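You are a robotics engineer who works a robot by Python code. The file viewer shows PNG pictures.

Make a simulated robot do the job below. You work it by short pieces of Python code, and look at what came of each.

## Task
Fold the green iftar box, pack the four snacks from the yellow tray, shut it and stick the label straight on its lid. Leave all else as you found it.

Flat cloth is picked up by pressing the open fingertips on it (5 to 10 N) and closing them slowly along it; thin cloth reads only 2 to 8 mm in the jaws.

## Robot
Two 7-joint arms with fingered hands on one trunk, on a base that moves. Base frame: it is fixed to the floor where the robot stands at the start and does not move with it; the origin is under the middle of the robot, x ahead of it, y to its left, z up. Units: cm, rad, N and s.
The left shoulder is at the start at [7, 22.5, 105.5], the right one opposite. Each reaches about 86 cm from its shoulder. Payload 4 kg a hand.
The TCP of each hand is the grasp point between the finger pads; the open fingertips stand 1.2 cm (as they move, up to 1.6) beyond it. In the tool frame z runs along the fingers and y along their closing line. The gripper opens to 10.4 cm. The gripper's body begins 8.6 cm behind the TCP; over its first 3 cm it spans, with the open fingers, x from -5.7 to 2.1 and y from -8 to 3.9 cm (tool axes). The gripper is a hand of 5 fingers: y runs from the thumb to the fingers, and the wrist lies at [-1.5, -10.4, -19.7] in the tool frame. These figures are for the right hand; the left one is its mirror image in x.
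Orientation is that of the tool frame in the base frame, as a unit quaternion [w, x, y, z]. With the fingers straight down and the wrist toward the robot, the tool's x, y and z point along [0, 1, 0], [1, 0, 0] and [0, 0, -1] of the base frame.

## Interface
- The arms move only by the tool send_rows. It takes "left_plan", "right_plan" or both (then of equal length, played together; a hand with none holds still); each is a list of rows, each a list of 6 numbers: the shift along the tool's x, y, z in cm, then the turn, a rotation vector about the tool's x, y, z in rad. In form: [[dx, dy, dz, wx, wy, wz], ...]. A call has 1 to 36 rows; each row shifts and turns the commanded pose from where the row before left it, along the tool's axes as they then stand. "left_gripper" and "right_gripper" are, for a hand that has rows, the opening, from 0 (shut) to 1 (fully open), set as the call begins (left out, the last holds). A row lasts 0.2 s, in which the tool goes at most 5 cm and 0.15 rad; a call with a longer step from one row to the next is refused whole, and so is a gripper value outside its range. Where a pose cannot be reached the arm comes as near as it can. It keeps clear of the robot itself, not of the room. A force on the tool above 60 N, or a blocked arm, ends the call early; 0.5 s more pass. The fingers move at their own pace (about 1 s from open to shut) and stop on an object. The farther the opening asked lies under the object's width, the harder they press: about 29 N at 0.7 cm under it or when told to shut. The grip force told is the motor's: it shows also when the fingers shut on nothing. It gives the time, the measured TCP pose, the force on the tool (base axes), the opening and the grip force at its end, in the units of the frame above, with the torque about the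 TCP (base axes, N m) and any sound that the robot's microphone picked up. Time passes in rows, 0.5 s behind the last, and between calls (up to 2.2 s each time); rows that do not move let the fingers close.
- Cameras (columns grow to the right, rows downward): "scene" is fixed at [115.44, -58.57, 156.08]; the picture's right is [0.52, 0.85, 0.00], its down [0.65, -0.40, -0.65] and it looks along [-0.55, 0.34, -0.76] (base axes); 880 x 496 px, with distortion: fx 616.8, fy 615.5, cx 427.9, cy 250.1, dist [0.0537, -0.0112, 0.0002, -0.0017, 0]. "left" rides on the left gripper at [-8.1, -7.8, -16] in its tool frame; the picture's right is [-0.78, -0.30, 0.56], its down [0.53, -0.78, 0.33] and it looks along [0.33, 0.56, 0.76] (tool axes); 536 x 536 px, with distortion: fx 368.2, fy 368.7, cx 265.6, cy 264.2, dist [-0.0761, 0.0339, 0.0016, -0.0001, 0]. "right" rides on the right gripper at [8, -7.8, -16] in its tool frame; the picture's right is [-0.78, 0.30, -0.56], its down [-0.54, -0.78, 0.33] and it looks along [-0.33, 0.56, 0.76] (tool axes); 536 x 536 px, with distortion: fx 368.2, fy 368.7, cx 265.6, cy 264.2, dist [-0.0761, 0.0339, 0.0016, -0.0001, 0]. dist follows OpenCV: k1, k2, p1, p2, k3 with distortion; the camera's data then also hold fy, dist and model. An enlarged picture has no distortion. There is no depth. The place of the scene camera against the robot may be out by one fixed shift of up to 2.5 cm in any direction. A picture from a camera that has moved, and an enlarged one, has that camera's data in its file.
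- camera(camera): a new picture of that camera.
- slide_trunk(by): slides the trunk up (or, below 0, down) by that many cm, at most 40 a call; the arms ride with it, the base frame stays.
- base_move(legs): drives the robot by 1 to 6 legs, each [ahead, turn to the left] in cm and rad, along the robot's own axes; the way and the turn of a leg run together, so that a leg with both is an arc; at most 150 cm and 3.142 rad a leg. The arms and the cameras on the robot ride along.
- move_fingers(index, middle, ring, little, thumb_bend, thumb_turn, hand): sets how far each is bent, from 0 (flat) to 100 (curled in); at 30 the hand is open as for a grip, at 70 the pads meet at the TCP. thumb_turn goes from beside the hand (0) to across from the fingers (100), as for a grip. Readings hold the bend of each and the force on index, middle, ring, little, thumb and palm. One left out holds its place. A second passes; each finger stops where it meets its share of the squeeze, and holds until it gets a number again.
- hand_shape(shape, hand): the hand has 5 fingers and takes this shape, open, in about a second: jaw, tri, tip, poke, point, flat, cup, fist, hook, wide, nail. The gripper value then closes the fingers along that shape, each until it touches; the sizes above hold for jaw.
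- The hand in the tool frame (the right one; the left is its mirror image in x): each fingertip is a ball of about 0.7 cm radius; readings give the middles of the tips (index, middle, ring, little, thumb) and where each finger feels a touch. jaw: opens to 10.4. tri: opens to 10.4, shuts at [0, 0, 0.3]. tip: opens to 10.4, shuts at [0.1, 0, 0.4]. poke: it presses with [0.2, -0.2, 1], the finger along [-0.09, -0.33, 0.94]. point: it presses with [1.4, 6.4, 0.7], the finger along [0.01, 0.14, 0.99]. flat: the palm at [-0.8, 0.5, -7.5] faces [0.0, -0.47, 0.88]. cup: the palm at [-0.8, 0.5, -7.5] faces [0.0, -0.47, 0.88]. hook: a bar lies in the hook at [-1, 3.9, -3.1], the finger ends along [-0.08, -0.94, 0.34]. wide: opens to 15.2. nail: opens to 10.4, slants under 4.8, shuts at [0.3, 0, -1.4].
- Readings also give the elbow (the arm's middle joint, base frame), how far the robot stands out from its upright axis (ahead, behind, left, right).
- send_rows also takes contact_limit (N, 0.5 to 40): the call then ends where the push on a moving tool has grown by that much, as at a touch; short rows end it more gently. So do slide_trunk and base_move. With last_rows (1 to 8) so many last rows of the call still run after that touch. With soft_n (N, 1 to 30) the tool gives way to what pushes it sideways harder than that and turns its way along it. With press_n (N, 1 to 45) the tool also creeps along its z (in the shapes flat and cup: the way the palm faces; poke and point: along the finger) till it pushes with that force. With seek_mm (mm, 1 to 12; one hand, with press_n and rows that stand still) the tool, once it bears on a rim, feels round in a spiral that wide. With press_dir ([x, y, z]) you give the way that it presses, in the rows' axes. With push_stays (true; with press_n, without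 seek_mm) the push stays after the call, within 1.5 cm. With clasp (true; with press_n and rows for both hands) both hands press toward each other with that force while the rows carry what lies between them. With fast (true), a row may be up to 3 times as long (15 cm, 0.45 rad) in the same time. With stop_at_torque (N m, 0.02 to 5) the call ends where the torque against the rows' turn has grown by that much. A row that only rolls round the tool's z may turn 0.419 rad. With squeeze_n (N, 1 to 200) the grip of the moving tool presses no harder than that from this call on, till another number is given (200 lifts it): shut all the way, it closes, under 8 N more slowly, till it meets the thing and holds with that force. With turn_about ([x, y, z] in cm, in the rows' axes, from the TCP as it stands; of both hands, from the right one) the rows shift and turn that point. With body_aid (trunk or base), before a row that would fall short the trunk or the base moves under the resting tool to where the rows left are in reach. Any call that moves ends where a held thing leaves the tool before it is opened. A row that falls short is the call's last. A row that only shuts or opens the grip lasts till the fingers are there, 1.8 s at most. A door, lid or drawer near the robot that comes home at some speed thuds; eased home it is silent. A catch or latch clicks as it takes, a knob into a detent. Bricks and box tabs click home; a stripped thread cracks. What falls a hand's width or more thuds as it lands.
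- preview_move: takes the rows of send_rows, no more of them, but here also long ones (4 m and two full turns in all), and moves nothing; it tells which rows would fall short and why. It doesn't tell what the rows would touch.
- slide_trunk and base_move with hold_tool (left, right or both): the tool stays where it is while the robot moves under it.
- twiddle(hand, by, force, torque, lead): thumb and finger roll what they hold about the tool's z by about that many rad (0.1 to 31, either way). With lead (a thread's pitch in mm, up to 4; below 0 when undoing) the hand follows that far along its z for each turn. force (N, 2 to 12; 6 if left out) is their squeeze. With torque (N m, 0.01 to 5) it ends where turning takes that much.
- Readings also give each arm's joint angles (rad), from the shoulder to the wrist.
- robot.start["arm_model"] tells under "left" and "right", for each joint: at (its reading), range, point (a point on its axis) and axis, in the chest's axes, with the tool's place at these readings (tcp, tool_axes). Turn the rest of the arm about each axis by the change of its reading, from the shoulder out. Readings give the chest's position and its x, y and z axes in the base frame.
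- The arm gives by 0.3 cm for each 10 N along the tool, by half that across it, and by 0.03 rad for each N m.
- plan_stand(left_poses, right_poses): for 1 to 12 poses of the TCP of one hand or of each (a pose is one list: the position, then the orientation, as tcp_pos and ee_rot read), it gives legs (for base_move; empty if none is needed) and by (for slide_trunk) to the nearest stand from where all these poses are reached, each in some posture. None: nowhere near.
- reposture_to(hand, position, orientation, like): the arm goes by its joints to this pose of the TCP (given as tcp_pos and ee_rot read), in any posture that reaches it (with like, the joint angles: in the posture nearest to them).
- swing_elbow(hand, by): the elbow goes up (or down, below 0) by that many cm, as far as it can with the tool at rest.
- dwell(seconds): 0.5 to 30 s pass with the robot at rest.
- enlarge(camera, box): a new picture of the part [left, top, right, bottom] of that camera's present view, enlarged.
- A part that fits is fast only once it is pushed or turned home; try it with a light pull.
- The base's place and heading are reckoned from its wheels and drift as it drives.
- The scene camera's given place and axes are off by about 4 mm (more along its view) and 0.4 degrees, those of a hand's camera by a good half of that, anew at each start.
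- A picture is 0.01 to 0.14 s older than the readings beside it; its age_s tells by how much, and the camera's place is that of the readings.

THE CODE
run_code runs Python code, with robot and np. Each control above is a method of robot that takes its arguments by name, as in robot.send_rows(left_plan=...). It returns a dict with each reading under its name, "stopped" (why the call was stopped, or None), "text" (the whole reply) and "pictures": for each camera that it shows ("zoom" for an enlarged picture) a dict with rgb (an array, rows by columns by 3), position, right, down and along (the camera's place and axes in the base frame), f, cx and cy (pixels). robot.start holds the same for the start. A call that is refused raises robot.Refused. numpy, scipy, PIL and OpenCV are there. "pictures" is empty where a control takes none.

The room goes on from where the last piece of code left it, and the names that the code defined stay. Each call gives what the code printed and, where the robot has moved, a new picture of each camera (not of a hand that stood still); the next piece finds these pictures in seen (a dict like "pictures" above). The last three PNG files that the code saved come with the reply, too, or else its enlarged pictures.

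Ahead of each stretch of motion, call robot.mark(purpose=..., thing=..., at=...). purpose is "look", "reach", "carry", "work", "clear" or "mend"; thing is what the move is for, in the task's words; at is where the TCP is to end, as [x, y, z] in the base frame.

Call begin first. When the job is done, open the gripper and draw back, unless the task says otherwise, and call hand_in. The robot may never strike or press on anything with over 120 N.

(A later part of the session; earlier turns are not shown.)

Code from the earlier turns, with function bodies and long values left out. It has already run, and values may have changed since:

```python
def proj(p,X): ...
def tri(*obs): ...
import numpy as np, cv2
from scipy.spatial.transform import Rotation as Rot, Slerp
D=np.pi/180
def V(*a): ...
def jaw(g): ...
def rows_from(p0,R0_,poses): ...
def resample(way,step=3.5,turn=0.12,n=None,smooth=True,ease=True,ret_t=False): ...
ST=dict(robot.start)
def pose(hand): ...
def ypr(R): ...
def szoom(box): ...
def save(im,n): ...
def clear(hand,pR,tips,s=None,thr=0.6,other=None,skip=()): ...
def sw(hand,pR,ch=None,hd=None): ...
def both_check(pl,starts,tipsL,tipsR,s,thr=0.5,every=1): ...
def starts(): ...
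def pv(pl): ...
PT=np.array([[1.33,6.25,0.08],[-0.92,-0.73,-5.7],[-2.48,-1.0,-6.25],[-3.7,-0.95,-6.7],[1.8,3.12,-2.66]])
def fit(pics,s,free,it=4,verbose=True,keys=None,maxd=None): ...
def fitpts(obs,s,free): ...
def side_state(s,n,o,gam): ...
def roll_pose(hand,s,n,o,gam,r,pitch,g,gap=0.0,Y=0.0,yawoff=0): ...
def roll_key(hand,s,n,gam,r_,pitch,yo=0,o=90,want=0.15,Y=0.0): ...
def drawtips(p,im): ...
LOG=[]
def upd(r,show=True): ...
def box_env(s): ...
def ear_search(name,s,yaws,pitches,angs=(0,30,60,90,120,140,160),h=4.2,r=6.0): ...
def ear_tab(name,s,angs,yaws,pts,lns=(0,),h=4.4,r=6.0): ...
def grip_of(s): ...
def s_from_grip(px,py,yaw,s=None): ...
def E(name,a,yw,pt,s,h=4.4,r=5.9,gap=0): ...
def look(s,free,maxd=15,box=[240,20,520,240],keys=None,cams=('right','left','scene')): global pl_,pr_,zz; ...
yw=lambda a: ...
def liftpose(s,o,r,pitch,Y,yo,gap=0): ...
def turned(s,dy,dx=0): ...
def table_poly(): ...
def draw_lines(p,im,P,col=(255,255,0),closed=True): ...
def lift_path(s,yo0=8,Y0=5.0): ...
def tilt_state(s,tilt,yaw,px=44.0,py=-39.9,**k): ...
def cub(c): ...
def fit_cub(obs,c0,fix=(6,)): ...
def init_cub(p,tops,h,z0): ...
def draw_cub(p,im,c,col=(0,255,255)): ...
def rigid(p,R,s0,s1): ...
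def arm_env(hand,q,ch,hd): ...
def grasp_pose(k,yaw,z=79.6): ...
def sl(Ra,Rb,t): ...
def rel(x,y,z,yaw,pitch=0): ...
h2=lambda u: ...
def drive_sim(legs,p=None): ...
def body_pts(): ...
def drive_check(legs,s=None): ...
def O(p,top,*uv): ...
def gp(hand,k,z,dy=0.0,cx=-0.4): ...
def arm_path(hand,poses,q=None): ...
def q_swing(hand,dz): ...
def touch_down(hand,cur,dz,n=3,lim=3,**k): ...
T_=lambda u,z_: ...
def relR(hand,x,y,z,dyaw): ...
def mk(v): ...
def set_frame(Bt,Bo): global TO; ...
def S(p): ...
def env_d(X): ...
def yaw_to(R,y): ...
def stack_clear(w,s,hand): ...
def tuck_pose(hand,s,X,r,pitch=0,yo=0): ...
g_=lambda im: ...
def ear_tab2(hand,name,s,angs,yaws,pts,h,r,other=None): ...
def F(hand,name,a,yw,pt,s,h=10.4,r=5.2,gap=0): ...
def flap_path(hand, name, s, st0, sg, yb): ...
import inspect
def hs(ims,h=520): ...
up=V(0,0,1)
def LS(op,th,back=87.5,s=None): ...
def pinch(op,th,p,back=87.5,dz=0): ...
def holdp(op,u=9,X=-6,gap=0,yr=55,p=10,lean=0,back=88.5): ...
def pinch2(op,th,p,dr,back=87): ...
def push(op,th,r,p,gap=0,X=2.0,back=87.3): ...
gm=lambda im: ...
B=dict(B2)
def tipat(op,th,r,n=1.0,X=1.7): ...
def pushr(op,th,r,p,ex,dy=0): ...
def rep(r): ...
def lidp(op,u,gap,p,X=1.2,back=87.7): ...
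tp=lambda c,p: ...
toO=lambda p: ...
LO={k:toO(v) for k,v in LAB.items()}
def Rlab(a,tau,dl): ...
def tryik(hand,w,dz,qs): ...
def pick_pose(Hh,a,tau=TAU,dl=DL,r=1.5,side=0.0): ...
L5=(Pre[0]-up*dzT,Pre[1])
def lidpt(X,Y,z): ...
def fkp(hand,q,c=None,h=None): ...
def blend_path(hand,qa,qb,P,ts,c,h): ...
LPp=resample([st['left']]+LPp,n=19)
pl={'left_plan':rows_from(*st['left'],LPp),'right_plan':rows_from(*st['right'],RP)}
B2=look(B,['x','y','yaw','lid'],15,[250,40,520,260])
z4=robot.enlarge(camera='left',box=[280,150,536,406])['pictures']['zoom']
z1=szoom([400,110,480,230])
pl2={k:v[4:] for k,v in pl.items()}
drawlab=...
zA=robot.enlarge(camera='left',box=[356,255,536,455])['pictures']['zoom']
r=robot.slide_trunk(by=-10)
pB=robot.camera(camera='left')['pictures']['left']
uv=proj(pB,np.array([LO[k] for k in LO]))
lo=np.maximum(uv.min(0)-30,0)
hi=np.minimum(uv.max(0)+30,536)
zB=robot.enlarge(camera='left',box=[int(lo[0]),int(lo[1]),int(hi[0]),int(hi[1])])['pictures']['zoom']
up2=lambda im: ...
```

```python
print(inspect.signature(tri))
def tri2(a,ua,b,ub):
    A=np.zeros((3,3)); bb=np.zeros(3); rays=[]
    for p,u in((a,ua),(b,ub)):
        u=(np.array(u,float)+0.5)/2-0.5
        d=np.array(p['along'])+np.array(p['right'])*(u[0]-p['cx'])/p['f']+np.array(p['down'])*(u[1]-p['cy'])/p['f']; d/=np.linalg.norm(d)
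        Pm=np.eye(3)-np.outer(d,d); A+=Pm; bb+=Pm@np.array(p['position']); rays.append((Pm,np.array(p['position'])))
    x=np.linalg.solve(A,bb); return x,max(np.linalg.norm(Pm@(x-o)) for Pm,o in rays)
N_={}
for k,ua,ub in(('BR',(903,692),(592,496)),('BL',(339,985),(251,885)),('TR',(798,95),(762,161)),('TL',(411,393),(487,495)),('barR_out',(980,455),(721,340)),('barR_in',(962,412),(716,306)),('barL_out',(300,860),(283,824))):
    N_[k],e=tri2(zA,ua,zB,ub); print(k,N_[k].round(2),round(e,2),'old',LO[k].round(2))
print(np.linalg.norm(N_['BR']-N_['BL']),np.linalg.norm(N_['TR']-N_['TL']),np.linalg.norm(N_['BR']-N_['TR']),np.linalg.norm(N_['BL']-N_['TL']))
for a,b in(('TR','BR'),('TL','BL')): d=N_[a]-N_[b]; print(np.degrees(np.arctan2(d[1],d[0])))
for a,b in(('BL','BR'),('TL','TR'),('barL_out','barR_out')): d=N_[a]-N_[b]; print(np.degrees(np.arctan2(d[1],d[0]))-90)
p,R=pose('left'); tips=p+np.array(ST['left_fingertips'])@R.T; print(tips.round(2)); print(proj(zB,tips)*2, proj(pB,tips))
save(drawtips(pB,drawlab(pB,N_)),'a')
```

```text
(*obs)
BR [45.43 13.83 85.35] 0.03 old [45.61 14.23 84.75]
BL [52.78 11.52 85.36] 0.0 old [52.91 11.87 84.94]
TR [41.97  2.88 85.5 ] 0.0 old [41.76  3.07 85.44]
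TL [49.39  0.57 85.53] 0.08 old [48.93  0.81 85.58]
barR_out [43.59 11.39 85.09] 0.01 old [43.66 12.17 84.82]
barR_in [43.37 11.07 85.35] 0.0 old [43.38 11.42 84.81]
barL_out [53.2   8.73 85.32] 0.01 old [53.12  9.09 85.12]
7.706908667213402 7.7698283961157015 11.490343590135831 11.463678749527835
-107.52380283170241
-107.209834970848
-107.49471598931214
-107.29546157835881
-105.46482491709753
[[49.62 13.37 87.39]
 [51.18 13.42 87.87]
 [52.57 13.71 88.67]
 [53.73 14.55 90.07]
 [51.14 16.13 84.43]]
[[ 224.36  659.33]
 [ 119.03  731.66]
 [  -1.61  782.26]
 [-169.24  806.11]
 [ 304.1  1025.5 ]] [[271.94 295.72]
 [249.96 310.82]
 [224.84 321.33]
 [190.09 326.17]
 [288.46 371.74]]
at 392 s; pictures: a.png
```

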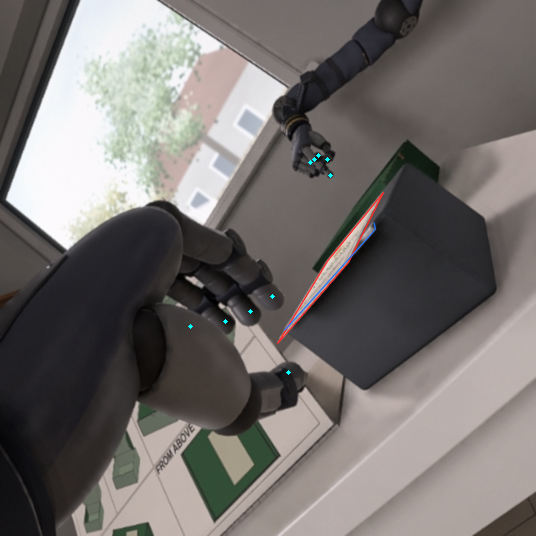

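```python
LO=dict(N_); aL=V(np.cos(-107.4*D),np.sin(-107.4*D),0); wL=np.cross(up,aL)
Eend=(LO['BL']+LO['BR'])/2; Hh=Eend+aL*2.87; Hh[2]=85.48
TAU,DL=35,28; RZ=Rot.from_rotvec([0,0,3.8*D]).as_matrix()
PK=pick_pose(Hh,aL,TAU,DL,r=1.35); PK=(PK[0],PK[1]@RZ); print(PK[0],ypr(PK[1]),sw('left',PK))
st=starts(); print(st['left'][0],ypr(st['left'][1]))
Wl=[(PK[0]-aL*2.6-up*0.9,PK[1]),(PK[0]-aL*0.5-up*0.85,PK[1]),(PK[0]-up*0.5,PK[1]),PK]
LPp=resample([st['left']]+Wl,n=6)
JL=np.array(ST['left_fingertips'])
def labrel(w,J): 
    T=w[0]+J@w[1].T-Hh; return np.stack([-T@aL,T@wL,T[:,2]],1).round(2)
for w in LPp: print(labrel(w,JL)[[0,1,4]].tolist(),sw('left',w),clear('left',w,jaw(0.28),None,1.0))
print(labrel(PK,V([-0.6,0.2,0.42],[1.1,0.2,0.3],[2.7,0.15,0.05],[0,-1.0,0.2]) if False else np.array([[-0.6,0.2,0.42],[1.1,0.2,0.3],[2.7,0.15,0.05],[0,-1.0,0.2]])))
pl={'left_plan':rows_from(*st['left'],LPp)}
if pv(pl):
    robot.mark(purpose='reach',thing='label',at=[float(v) for v in PK[0]])
    r=robot.send_rows(**pl); upd(r); print(labrel(pose('left'),np.array(ST['left_fingertips'])))
    zC=robot.enlarge(camera='left',box=[190,200,410,420])['pictures']['zoom']; save(up2(zC['rgb']),'a')
```

```text
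[48.45 11.08 86.65] [-85.97  57.65  18.84] 58.3
[50.57 14.98 86.12] [-89.22  52.16  18.8 ]
[[3.33, 0.06, 1.75], [3.84, 1.53, 2.24], [6.34, 0.73, -1.27]] 61.4 {}
[[2.6, -0.35, 1.62], [3.15, 1.11, 2.11], [5.51, 0.33, -1.49]] 60.8 {}
[[1.75, -0.56, 1.62], [2.33, 0.89, 2.11], [4.58, 0.13, -1.58]] 60.2 {}
[[0.55, -0.56, 1.64], [1.14, 0.89, 2.13], [3.38, 0.13, -1.56]] 59.3 {}
[[-0.56, -0.53, 1.92], [0.02, 0.92, 2.41], [2.26, 0.16, -1.27]] 58.5 {'thumb_tip/block': 0.9}
[[-0.59, -0.53, 2.52], [-0.01, 0.92, 3.01], [2.23, 0.16, -0.68]] 58.3 {'thumb_tip/block': 0.9}
[[ 0.52 -0.48  0.93]
 [ 1.19  0.96  1.54]
 [ 1.96  2.25  2.14]
 [ 1.6   0.01  0.27]]
preview: every row is in reach
t 393.9 stopped: None
  left [48.48, 11.08, 86.46] ypl [-85.4  57.4  18.8] F [0.2, 0.2, 0.2] w 2.85 ff [0.0, 0.0, 0.0, 0.0, 0.0, 0.0] elb [17.57, 31.59, 97.23] touch None
  right [44.02, -48.68, 92.55] ypl [59.8  2.7  4.1] F [0.4, -0.4, 0.1] w 9.59 ff [0.0, 0.0, 0.1, 0.0, 0.1, 0.0] elb [11.28, -61.28, 102.76] touch None
[[-0.59 -0.48  2.32]
 [ 0.    0.96  2.81]
 [ 0.79  2.15  3.59]
 [ 2.08  2.92  4.91]
 [ 2.25  0.17 -0.87]]
at 394 s; pictures: scene, left, a.png
```

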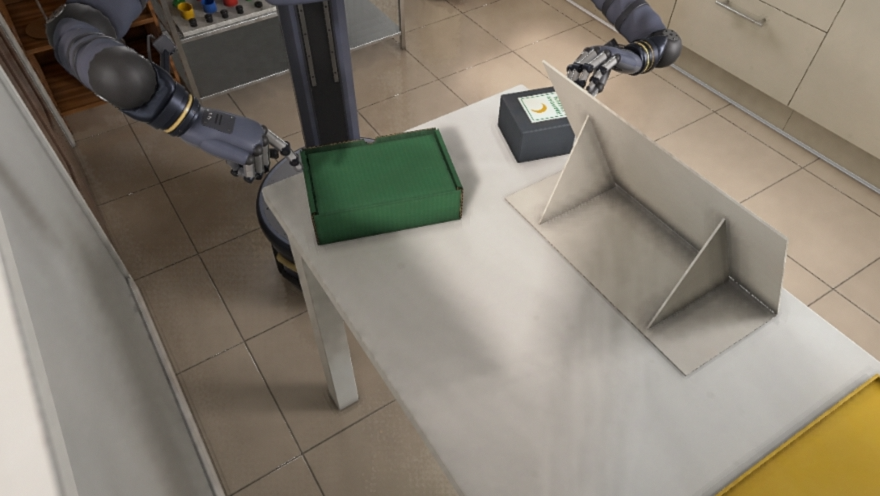

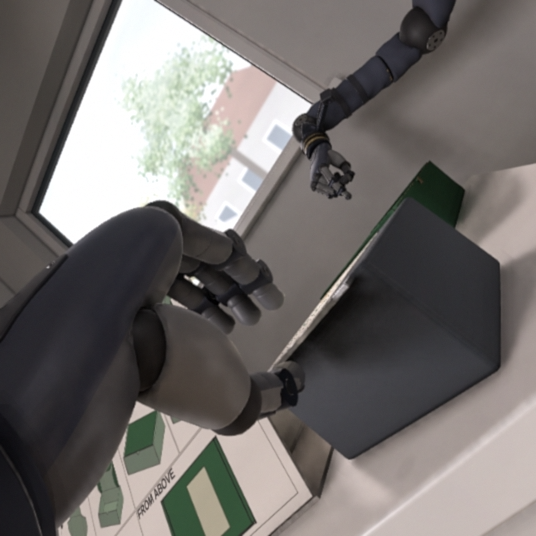

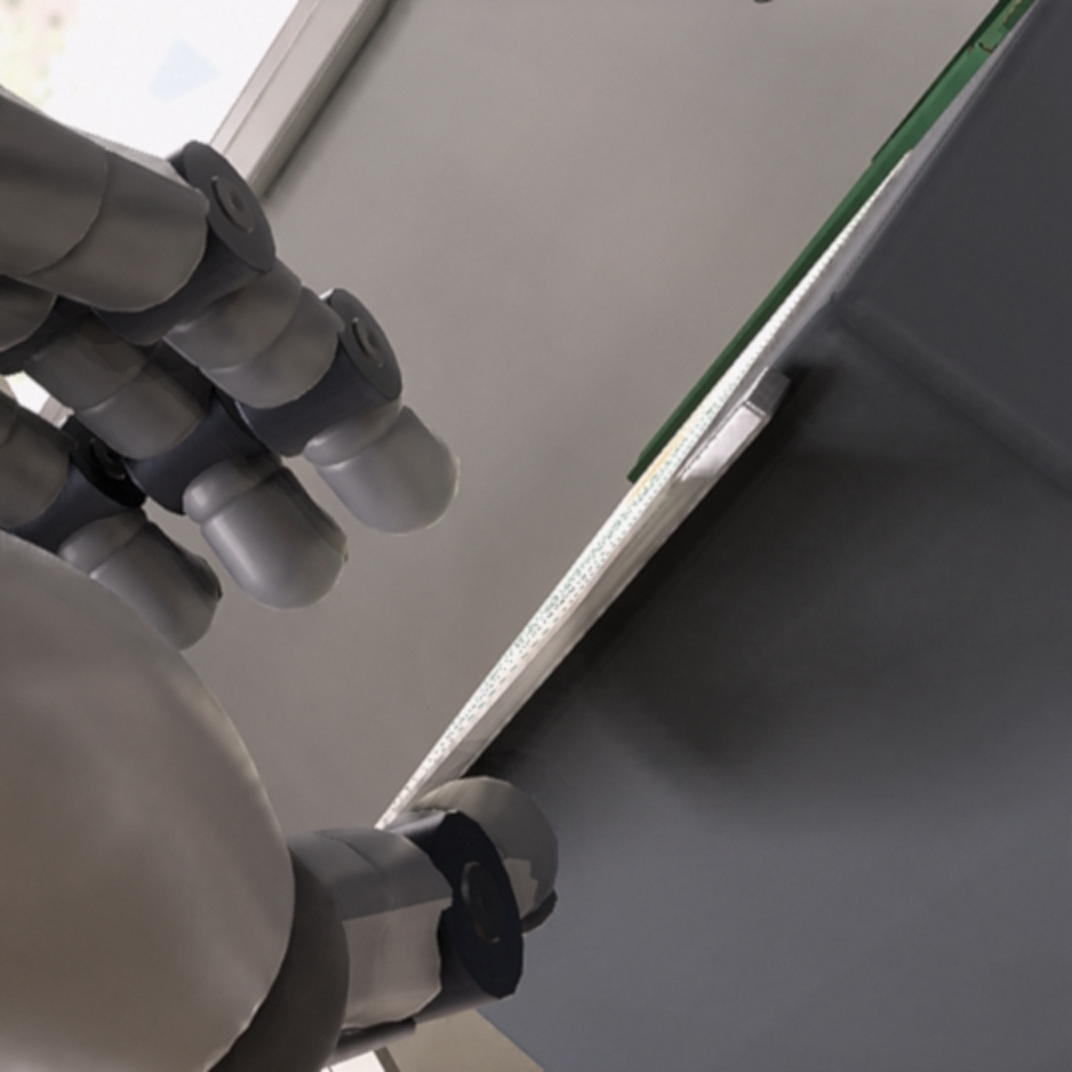

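```python
robot.mark(purpose='reach',thing='label (pinch its free end)',at=[float(v) for v in PK[0]])
r=robot.send_rows(left_plan=[[0,0,0,0,0,0]],left_gripper=0.0); upd(r); print(ST['left_finger_force'],ST['left_bend']); print(labrel(pose('left'),np.array(ST['left_fingertips'])))
zC=robot.enlarge(camera='left',box=[190,200,410,420])['pictures']['zoom']; save(up2(zC['rgb']),'a')
zl=szoom([490,40,650,170]); save(zl['rgb'],'b')
```

```text
t 395.4 stopped: None
  left [48.51, 10.95, 86.59] ypl [-85.8  57.5  18.7] F [-0.5, -0.1, 1.4] w 0.0 ff [8.5, 3.2, 0.1, 0.0, 9.3, 0.0] elb [17.7, 31.85, 97.16] touch [[-0.62, 0.08, 0.46], [0.98, -0.21, 0.5], None, None, [-0.01, -0.1, 0.19]]
  right [44.01, -48.7, 92.55] ypl [59.8  2.7  3.9] F [0.7, -0.1, -0.3] w 9.59 ff [0.0, 0.1, 0.1, 0.0, 0.1, 0.0] elb [11.28, -61.28, 102.76] touch None
  >> left_mean force: [0.25, 0.17, 0.31]
  >> right_mean force: [0.23, 0.12, 0.01]
28.7 [68.0, 71.0, 71.0, 71.0, 71.0, 100.0]
[[ 0.19 -0.47  1.01]
 [ 0.89  1.13  1.52]
 [ 1.91  2.31  2.18]
 [ 3.21  3.16  3.31]
 [ 1.26  0.09  0.4 ]]
at 395 s; pictures: scene, left, a.png, b.png
```

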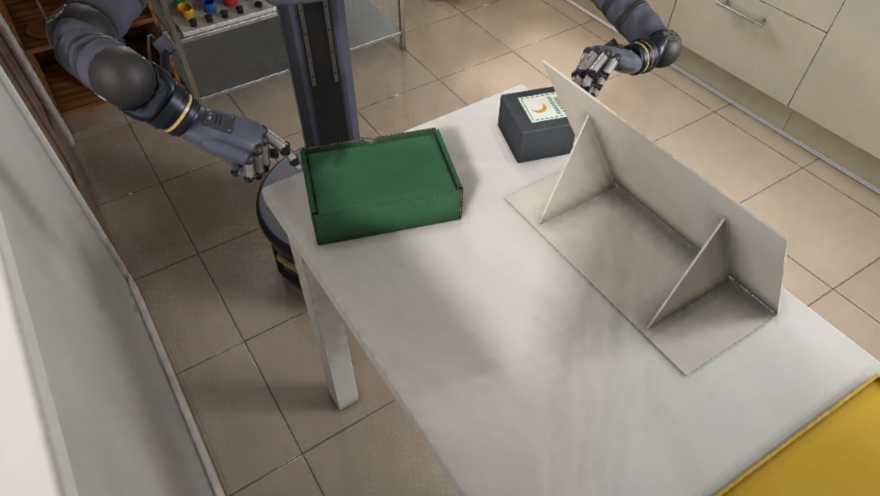

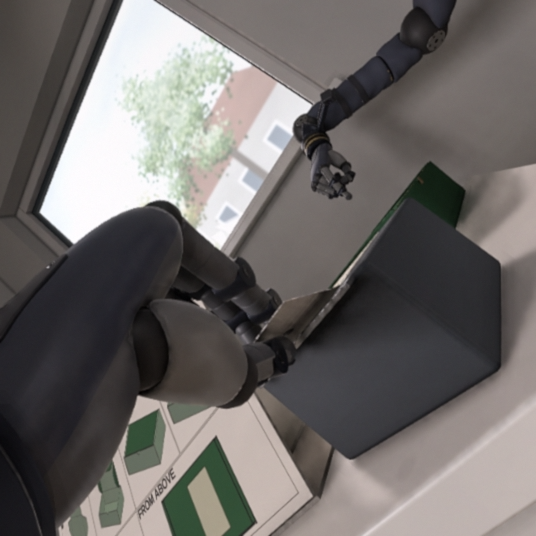

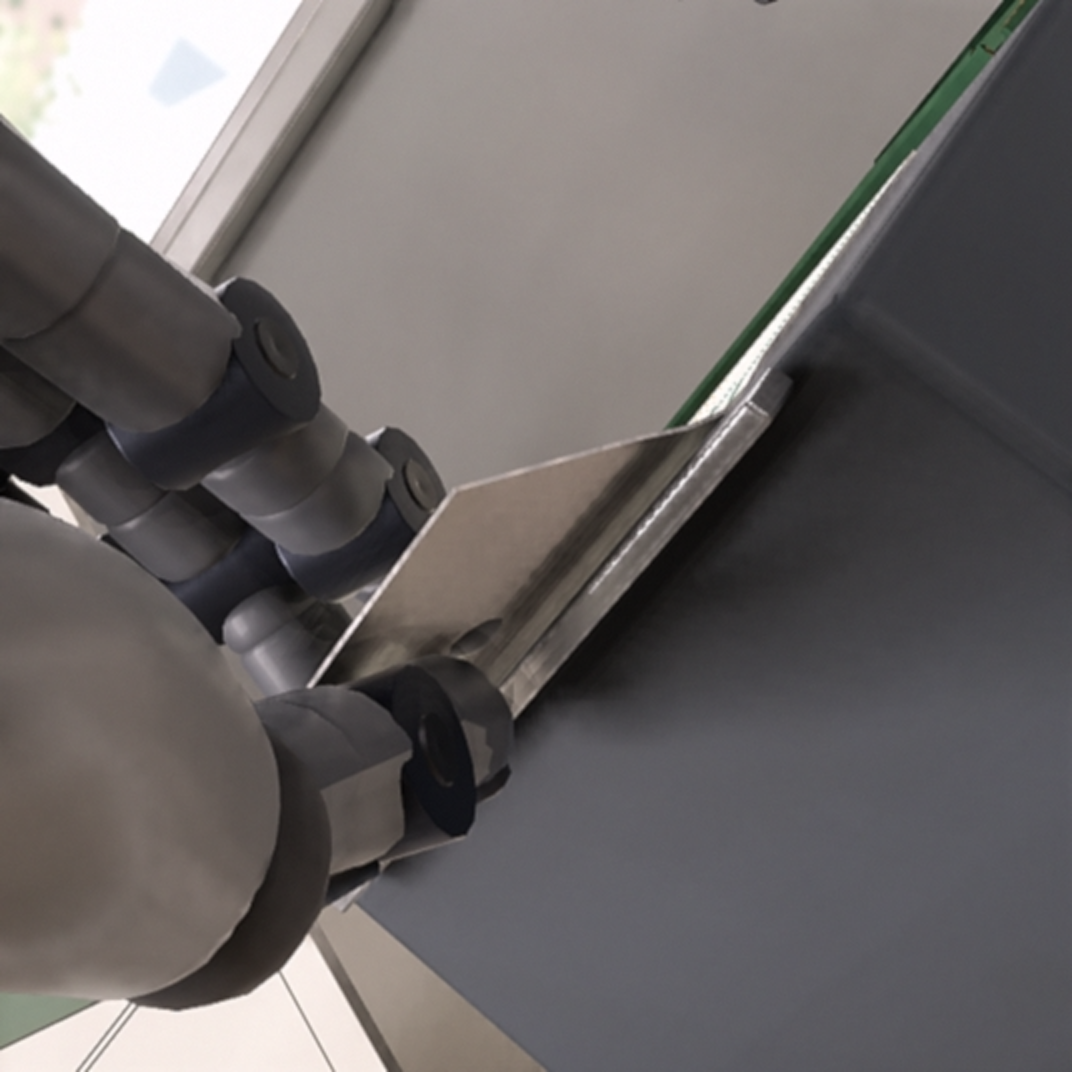

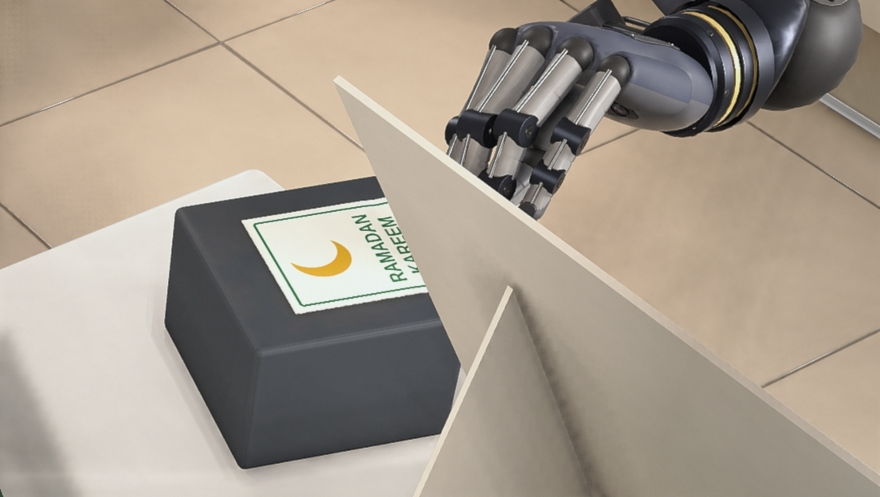

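```python
st=starts(); dP_=aL*0.42+up*0.9
LPp=[(st['left'][0]+dP_*s_,st['left'][1]) for s_ in(0.5,1.1,1.7,2.3,2.9,3.5,4.1)]
pl={'left_plan':rows_from(*st['left'],LPp)}
print(clear('left',(st['left'][0]+dP_*9,st['left'][1]),jaw(0),None,3))
if pv(pl):
    robot.mark(purpose='work',thing='label (peel it off the dispenser)',at=[float(v) for v in LPp[-1][0]])
    r=robot.send_rows(**pl,contact_limit=4); upd(r); print(labrel(pose('left'),np.array(ST['left_fingertips'])))
    zC=robot.enlarge(camera='left',box=[200,170,480,450])['pictures']['zoom']; save(up2(zC['rgb']),'a')
    zl=szoom([490,40,650,170]); save(zl['rgb'],'b')
```

```text
{}
preview: every row is in reach
t 396.1 stopped: stopped in row 1 (left hand): the force on the tool changed by as much as was asked; the commanded pose now lies on the row's line, as far along as the tool got
  left [48.45, 10.92, 86.84] ypl [-85.7  57.6  18.7] F [-0.2, -0.7, 1.8] w 0.0 ff [15.0, 9.5, 3.2, 0.0, 26.3, 0.1] elb [17.7, 31.85, 97.16] touch [[-0.72, 0.08, 0.56], [1.0, -0.09, 0.43], [2.76, -0.45, 0.0], None, [0.0, -0.09, 0.13]]
  right [44.0, -48.72, 92.54] ypl [59.8  2.7  4.1] F [0.4, -0.8, 1.3] w 9.59 ff [0.1, 0.1, 0.0, 0.0, 0.0, 0.1] elb [11.28, -61.28, 102.76] touch None
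[[ 0.13 -0.65  1.32]
 [ 0.93  0.96  1.77]
 [ 1.91  2.3   2.25]
 [ 3.24  3.07  3.53]
 [ 1.12 -0.04  0.79]]
at 396 s; pictures: scene, a.png, b.png
```

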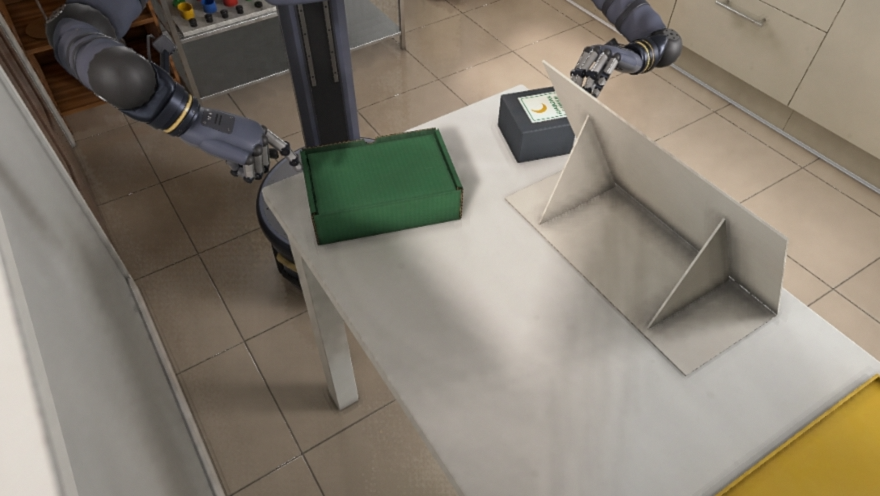

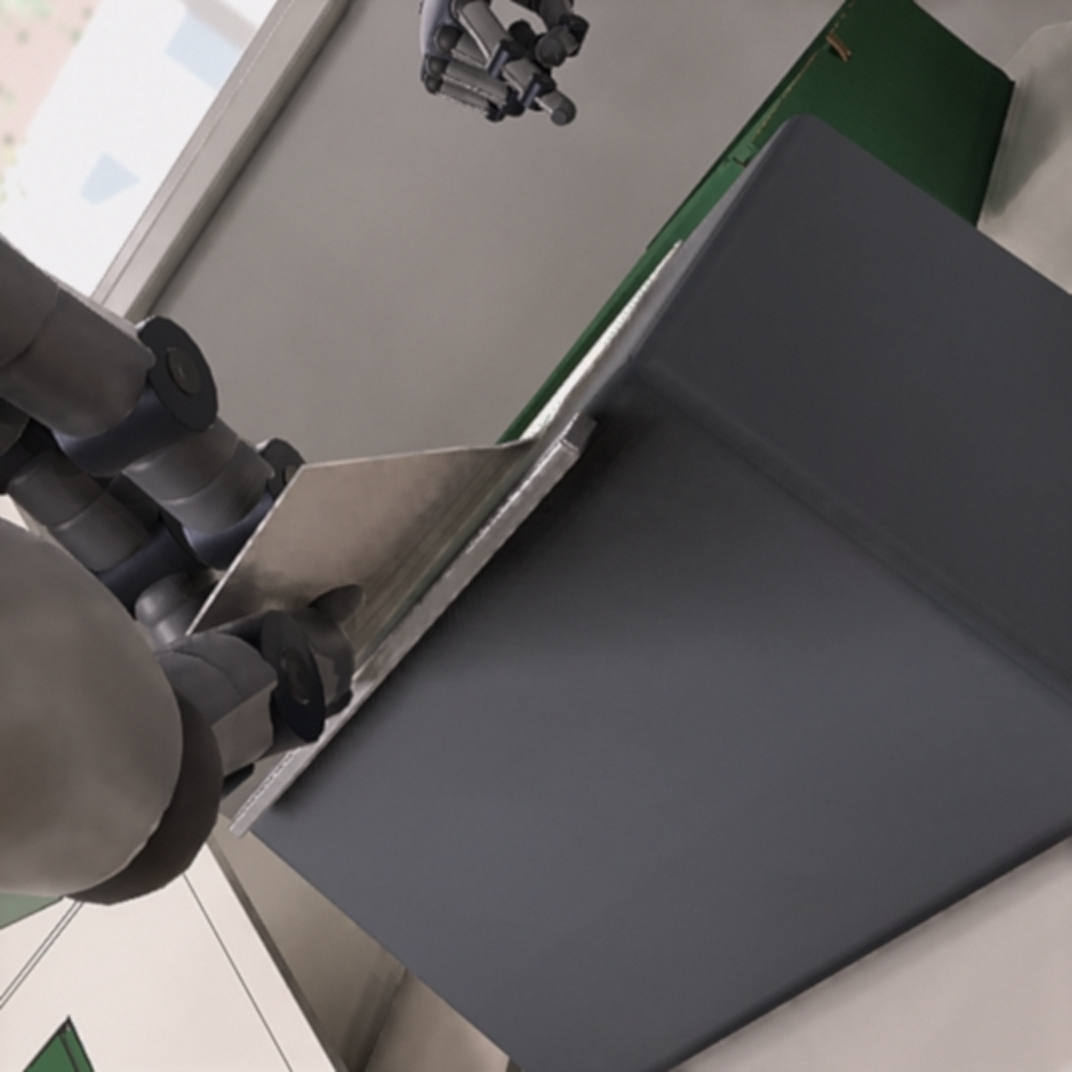

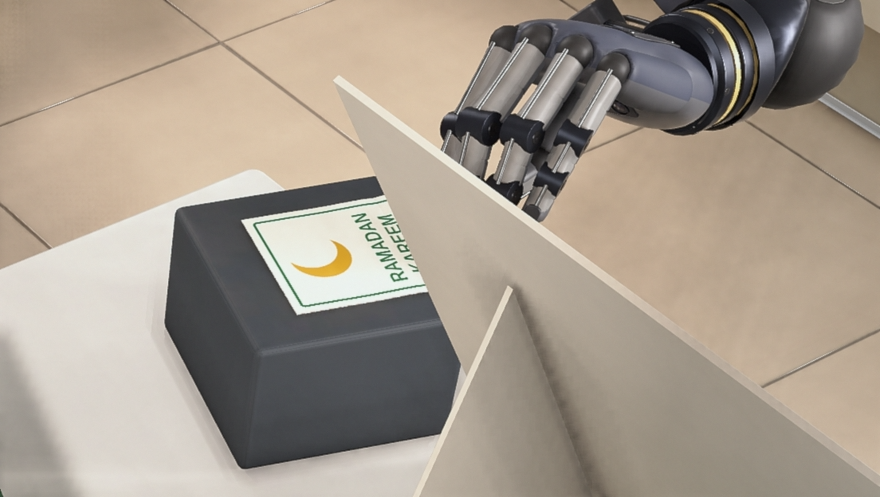

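```python
print(LOG[-1][-700:])
st=starts(); print(st['left'][0])
LPp=[(st['left'][0]+dP_*s_,st['left'][1]) for s_ in(0.4,0.8,1.3,1.9,2.5,3.1,3.7)]
pl={'left_plan':rows_from(*st['left'],LPp)}
robot.mark(purpose='work',thing='label (peel it off the dispenser)',at=[float(v) for v in LPp[-1][0]])
r=robot.send_rows(**pl,contact_limit=8); upd(r); print(labrel(pose('left'),np.array(ST['left_fingertips'])))
zC=robot.enlarge(camera='left',box=[200,170,480,450])['pictures']['zoom']; save(up2(zC['rgb']),'a')
zl=szoom([490,40,650,170]); save(zl['rgb'],'b')
```

```text
[[1.3, 6.24, 0.04], [-0.95, -0.73, -5.66], [-2.51, -1.04, -6.17], [-3.74, -0.98, -6.69], [1.78, 3.08, -2.71]]
right_joint angles: [1.265, 0.651, -0.908, 1.159, 1.716, -1.485, -0.831]
right_elbow: [11.28, -61.28, 102.76]
left joints allow a turn about the tool's z of: [4.189, -1.92]
trunk travel left (down, up): [-59.4, 34.6]
robot x, y, heading: [-11.51, -13.76, -0.236]
stands out: [69.4, 27.0, 64.5, 49.0]
chest position: [-11.55, -13.68, 109.96]
chest axes: [[0.9723, -0.2338, -0.0001], [0.2338, 0.9723, 0.0003], [0.0, -0.0003, 1.0]]
stopped in row 1 (left hand): the force on the tool changed by as much as was asked; the commanded pose now lies on the row's line, as far along as the tool got
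[48.5  10.97 86.85]
t 398.1 stopped: None
  left [47.92, 9.54, 89.98] ypl [-85.6  57.5  18.6] F [0.3, 0.7, -0.3] w 0.0 ff [15.7, 8.3, 0.2, 0.0, 24.9, 0.0] elb [16.58, 32.93, 98.77] touch [[-0.58, 0.02, 0.37], [1.1, -0.17, 0.27], None, None, [-0.02, 0.01, 0.25]]
  right [44.02, -48.68, 92.55] ypl [59.8  2.7  4.1] F [-0.1, 0.4, -0.3] w 9.59 ff [0.1, 0.0, 0.0, 0.1, 0.0, 0.1] elb [11.28, -61.28, 102.76] touch None
[[-1.27 -0.46  4.51]
 [-0.54  0.87  4.91]
 [ 0.8   2.16  5.21]
 [ 1.76  2.98  6.67]
 [-0.43 -0.2   4.07]]
at 398 s; pictures: scene, left, a.png, b.png
```

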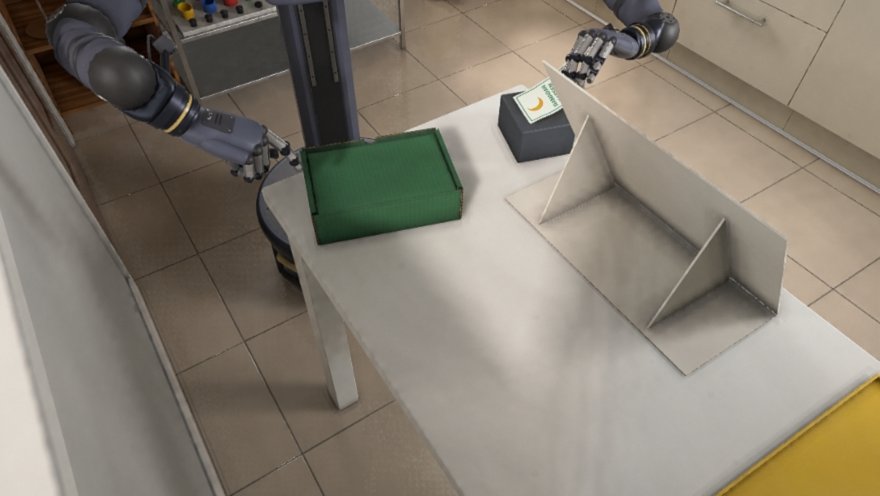

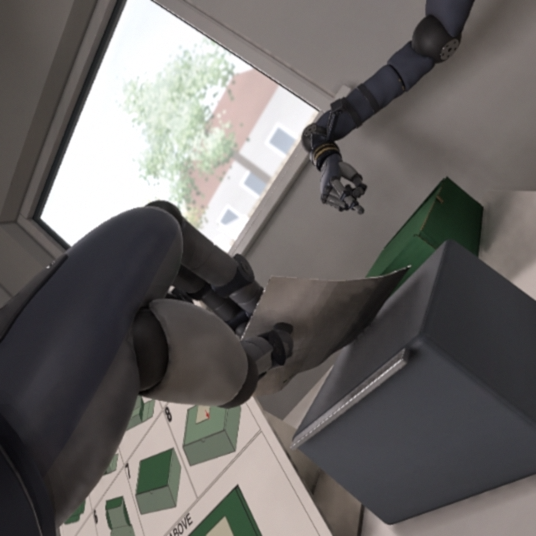

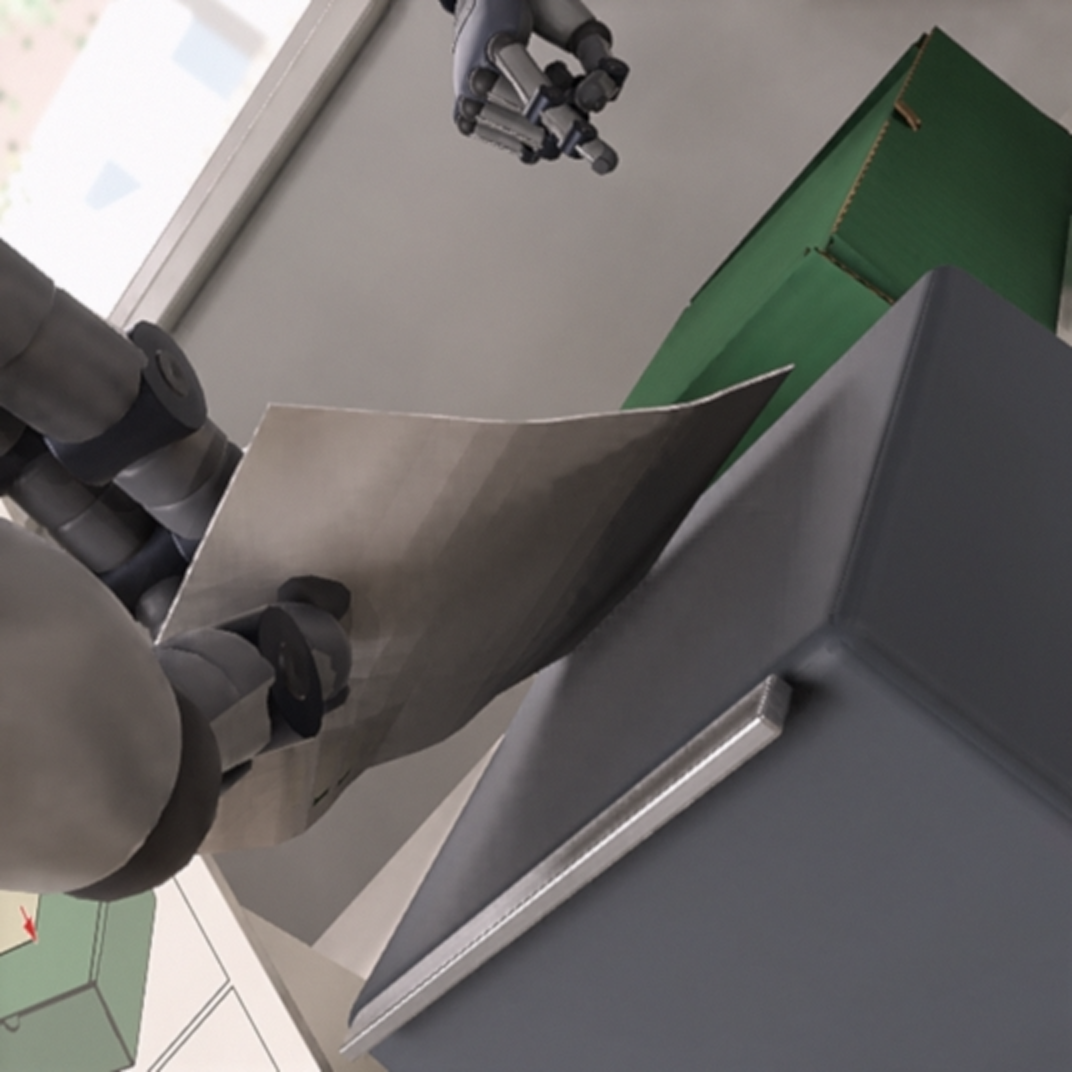

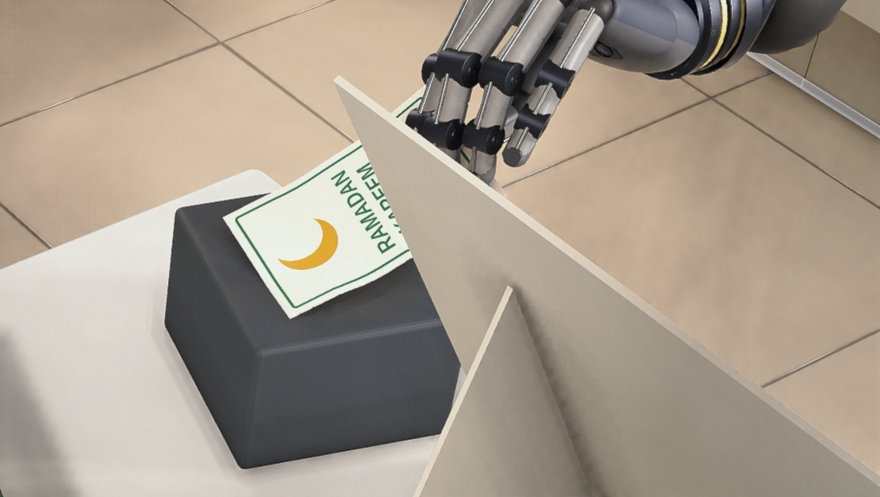

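```python
def rayz(p,u,sc=1):
    u=(np.array(u,float)+0.5)/sc-0.5
    d=np.array(p['along'])+np.array(p['right'])*(u[0]-p['cx'])/p['f']+np.array(p['down'])*(u[1]-p['cy'])/p['f']; return np.array(p['position']),d/np.linalg.norm(d)
def triR(*rays):
    A=np.zeros((3,3)); bb=np.zeros(3)
    for o,d in rays: Pm=np.eye(3)-np.outer(d,d); A+=Pm; bb+=Pm@o
    x=np.linalg.solve(A,bb); return x,round(max(np.linalg.norm(np.cross(x-o,d)) for o,d in rays),2)
print('scene proj of old corners',proj(zl,np.array([LO['TR'],LO['TL']])))
print('TR',triR(rayz(zC,(793,366),2),rayz(zl,(223,217))))
zR=robot.enlarge(camera='right',box=[110,0,260,80])['pictures']['zoom']; save(zR['rgb'],'a')
zl2=szoom([505,65,585,135]); save(zl2['rgb'],'b')
```

```text
scene proj of old corners [[237.6  222.02]
 [293.74 317.3 ]]
TR (array([42.  ,  1.9 , 86.15]), np.float64(0.03))
at 398 s; pictures: a.png, b.png
```

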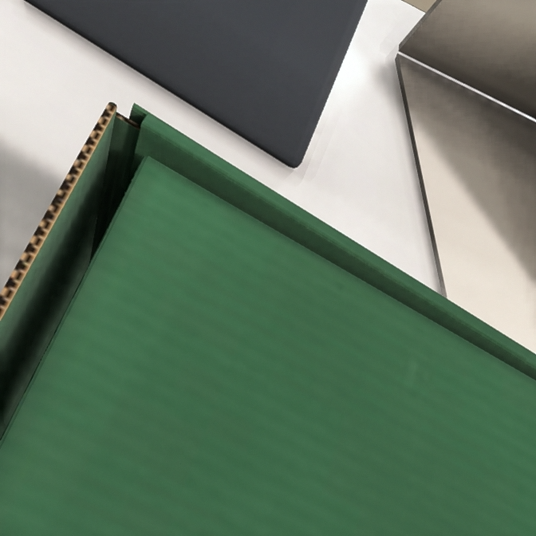

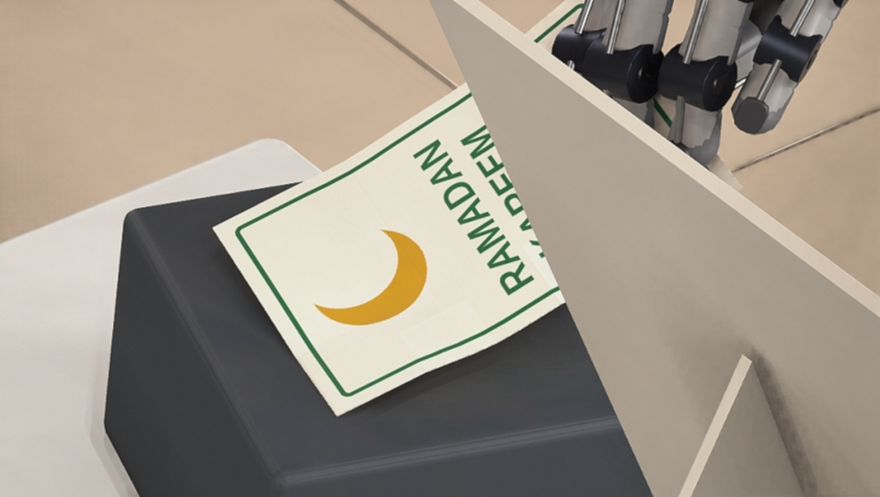

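```python
st=starts(); dP_=aL*0.15+up*1.0
LPp=[(st['left'][0]+dP_*s_,st['left'][1]) for s_ in(0.7,1.5,2.3,3.1,3.9,4.7,5.5)]
pl={'left_plan':rows_from(*st['left'],LPp)}
if pv(pl):
    robot.mark(purpose='work',thing='label (peel it off the dispenser)',at=[float(v) for v in LPp[-1][0]])
    r=robot.send_rows(**pl,contact_limit=8); upd(r); print(labrel(pose('left'),np.array(ST['left_fingertips'])))
    zC=robot.enlarge(camera='left',box=[200,200,480,480])['pictures']['zoom']; save(up2(zC['rgb']),'a')
    zl=szoom([490,20,650,150]); save(zl['rgb'],'b')
```

```text
preview: every row is in reach
t 400.8 stopped: None
  left [47.81, 8.59, 95.53] ypl [-85.6  57.5  18.6] F [-0.8, 0.2, 0.3] w 0.0 ff [16.7, 8.9, 0.2, 0.0, 25.6, 0.1] elb [15.96, 34.74, 100.84] touch [[-0.59, 0.18, 0.36], [1.1, -0.13, 0.28], None, None, [-0.01, -0.01, 0.18]]
  right [44.02, -48.68, 92.55] ypl [59.8  2.7  4.1] F [-0.6, -0.3, -0.3] w 9.59 ff [0.1, 0.1, 0.0, 0.0, 0.0, 0.0] elb [11.28, -61.28, 102.76] touch None
[[-2.21 -0.28 10.06]
 [-1.48  1.05 10.46]
 [-0.14  2.34 10.76]
 [ 0.82  3.16 12.22]
 [-1.34  0.12  9.63]]
at 401 s; pictures: scene, left, a.png, b.png
```

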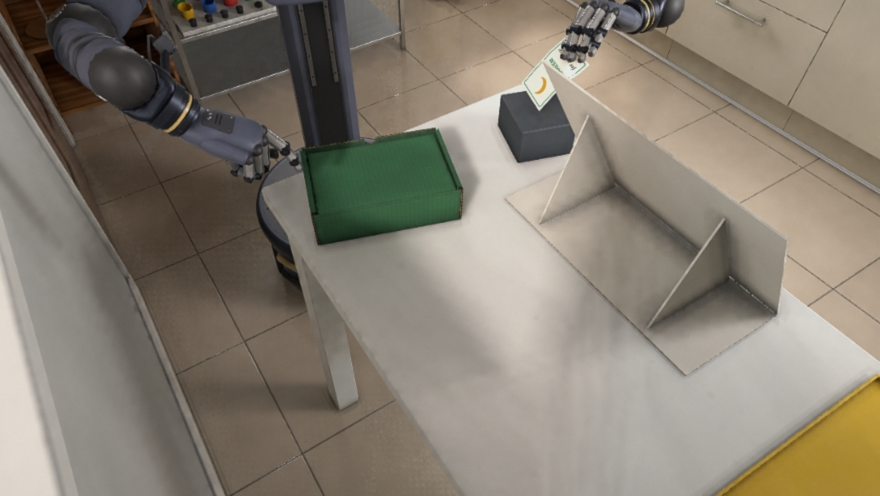

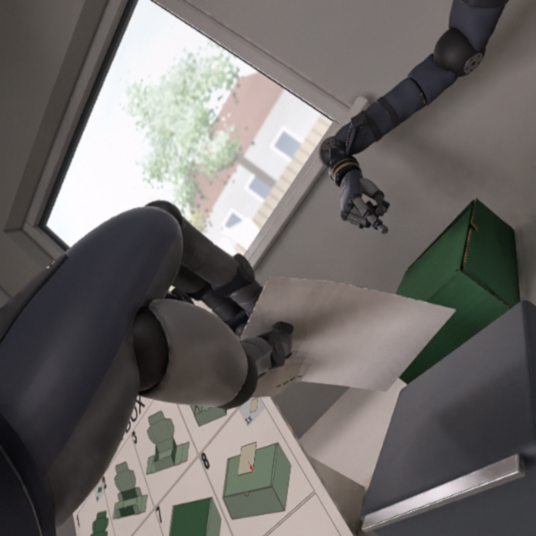

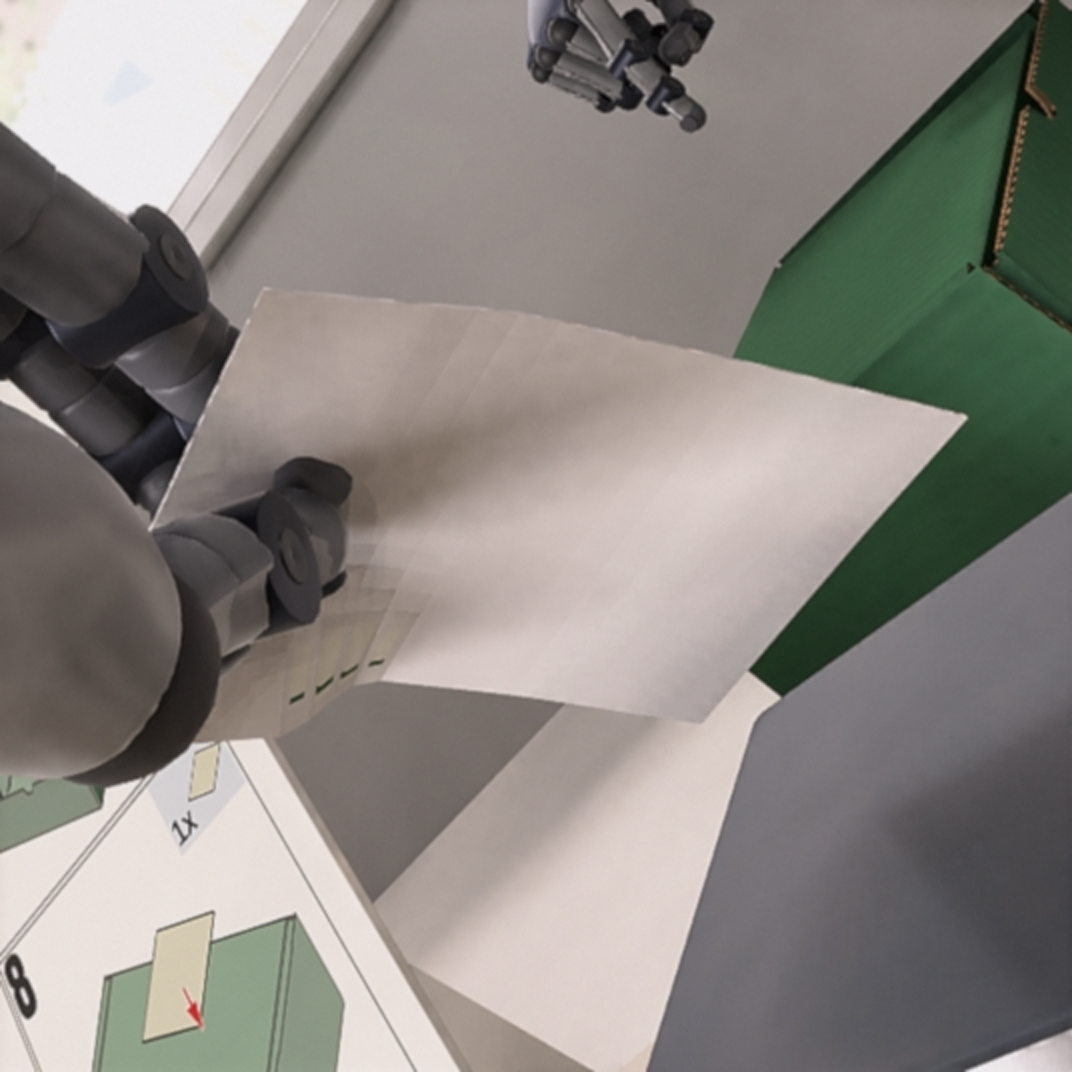

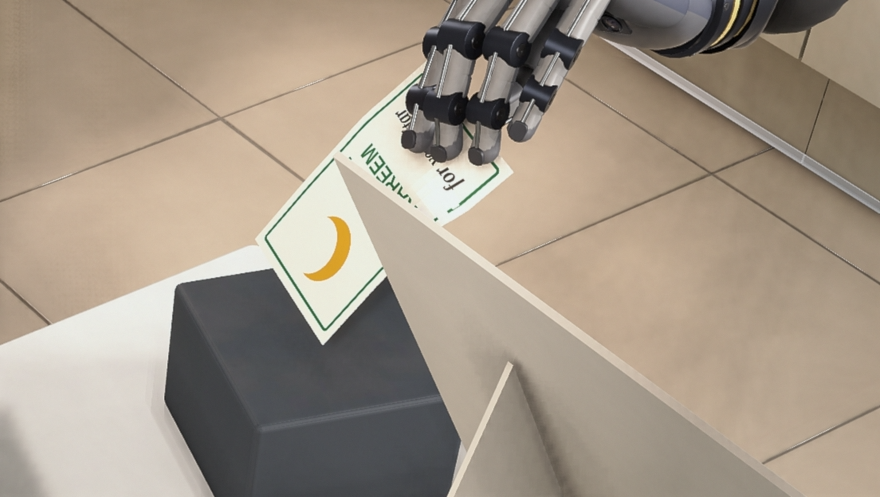

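```python
TRw,e1=triR(rayz(zC,(967,416),2),rayz(zl,(255,239))); TLw,e2=triR(rayz(zC,(703,722),2),rayz(zl,(323,345)))
print(TRw,e1,TLw,e2,'width',np.linalg.norm(TRw-TLw))
d=TLw-TRw; print('far edge azimuth',np.degrees(np.arctan2(d[1],d[0])),'(was -17.4) slope',np.degrees(np.arcsin(d[2]/np.linalg.norm(d))))
p,R=pose('left'); Pp=p+R@V(0,0,0.25); m=(TRw+TLw)/2; d=m-Pp; print('pinch->far mid',d,np.linalg.norm(d),'az',np.degrees(np.arctan2(d[1],d[0])),'slope',np.degrees(np.arcsin(d[2]/np.linalg.norm(d))),'side',d@wL)
o,dd=rayz(zC,(265,288),2); n0=Rlab(aL,TAU,DL)[:,1]; t_=((Pp-o)@n0)/(dd@n0); BRw=o+dd*t_; print('BR',BRw,np.linalg.norm(BRw-TRw)); d=TRw-BRw; print('right edge az',np.degrees(np.arctan2(d[1],d[0])))
LT={'TR':R.T@(TRw-p),'TL':R.T@(TLw-p),'BR':R.T@(BRw-p)}; print(LT); RLab=R.copy(); pLab=p.copy()
print(ST['left_joint angles'])
```

```text
[41.68  3.77 88.39] 0.0 [49.01  2.29 87.38] 0.01 width 7.545565644432254
far edge azimuth -11.40788465101306 (was -17.4) slope -7.7107365152114555
pinch->far mid [-2.53 -5.35 -7.52] 9.565012715610727 az -115.2808052827462 slope -51.79326888886551 side -0.8111542744886084
BR [43.8  11.87 96.88] 11.915814247189553
right edge az -104.6865513074287
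{'TR': array([-8.42, -1.62,  6.18]), 'TL': array([-1.93, -3.28,  9.64]), 'BR': array([-3.12,  0.17, -4.34])}
[0.648, 1.222, -0.686, 1.278, -0.168, 1.356, 1.14]
at 401 s; pictures: none, as the robot has not moved
```

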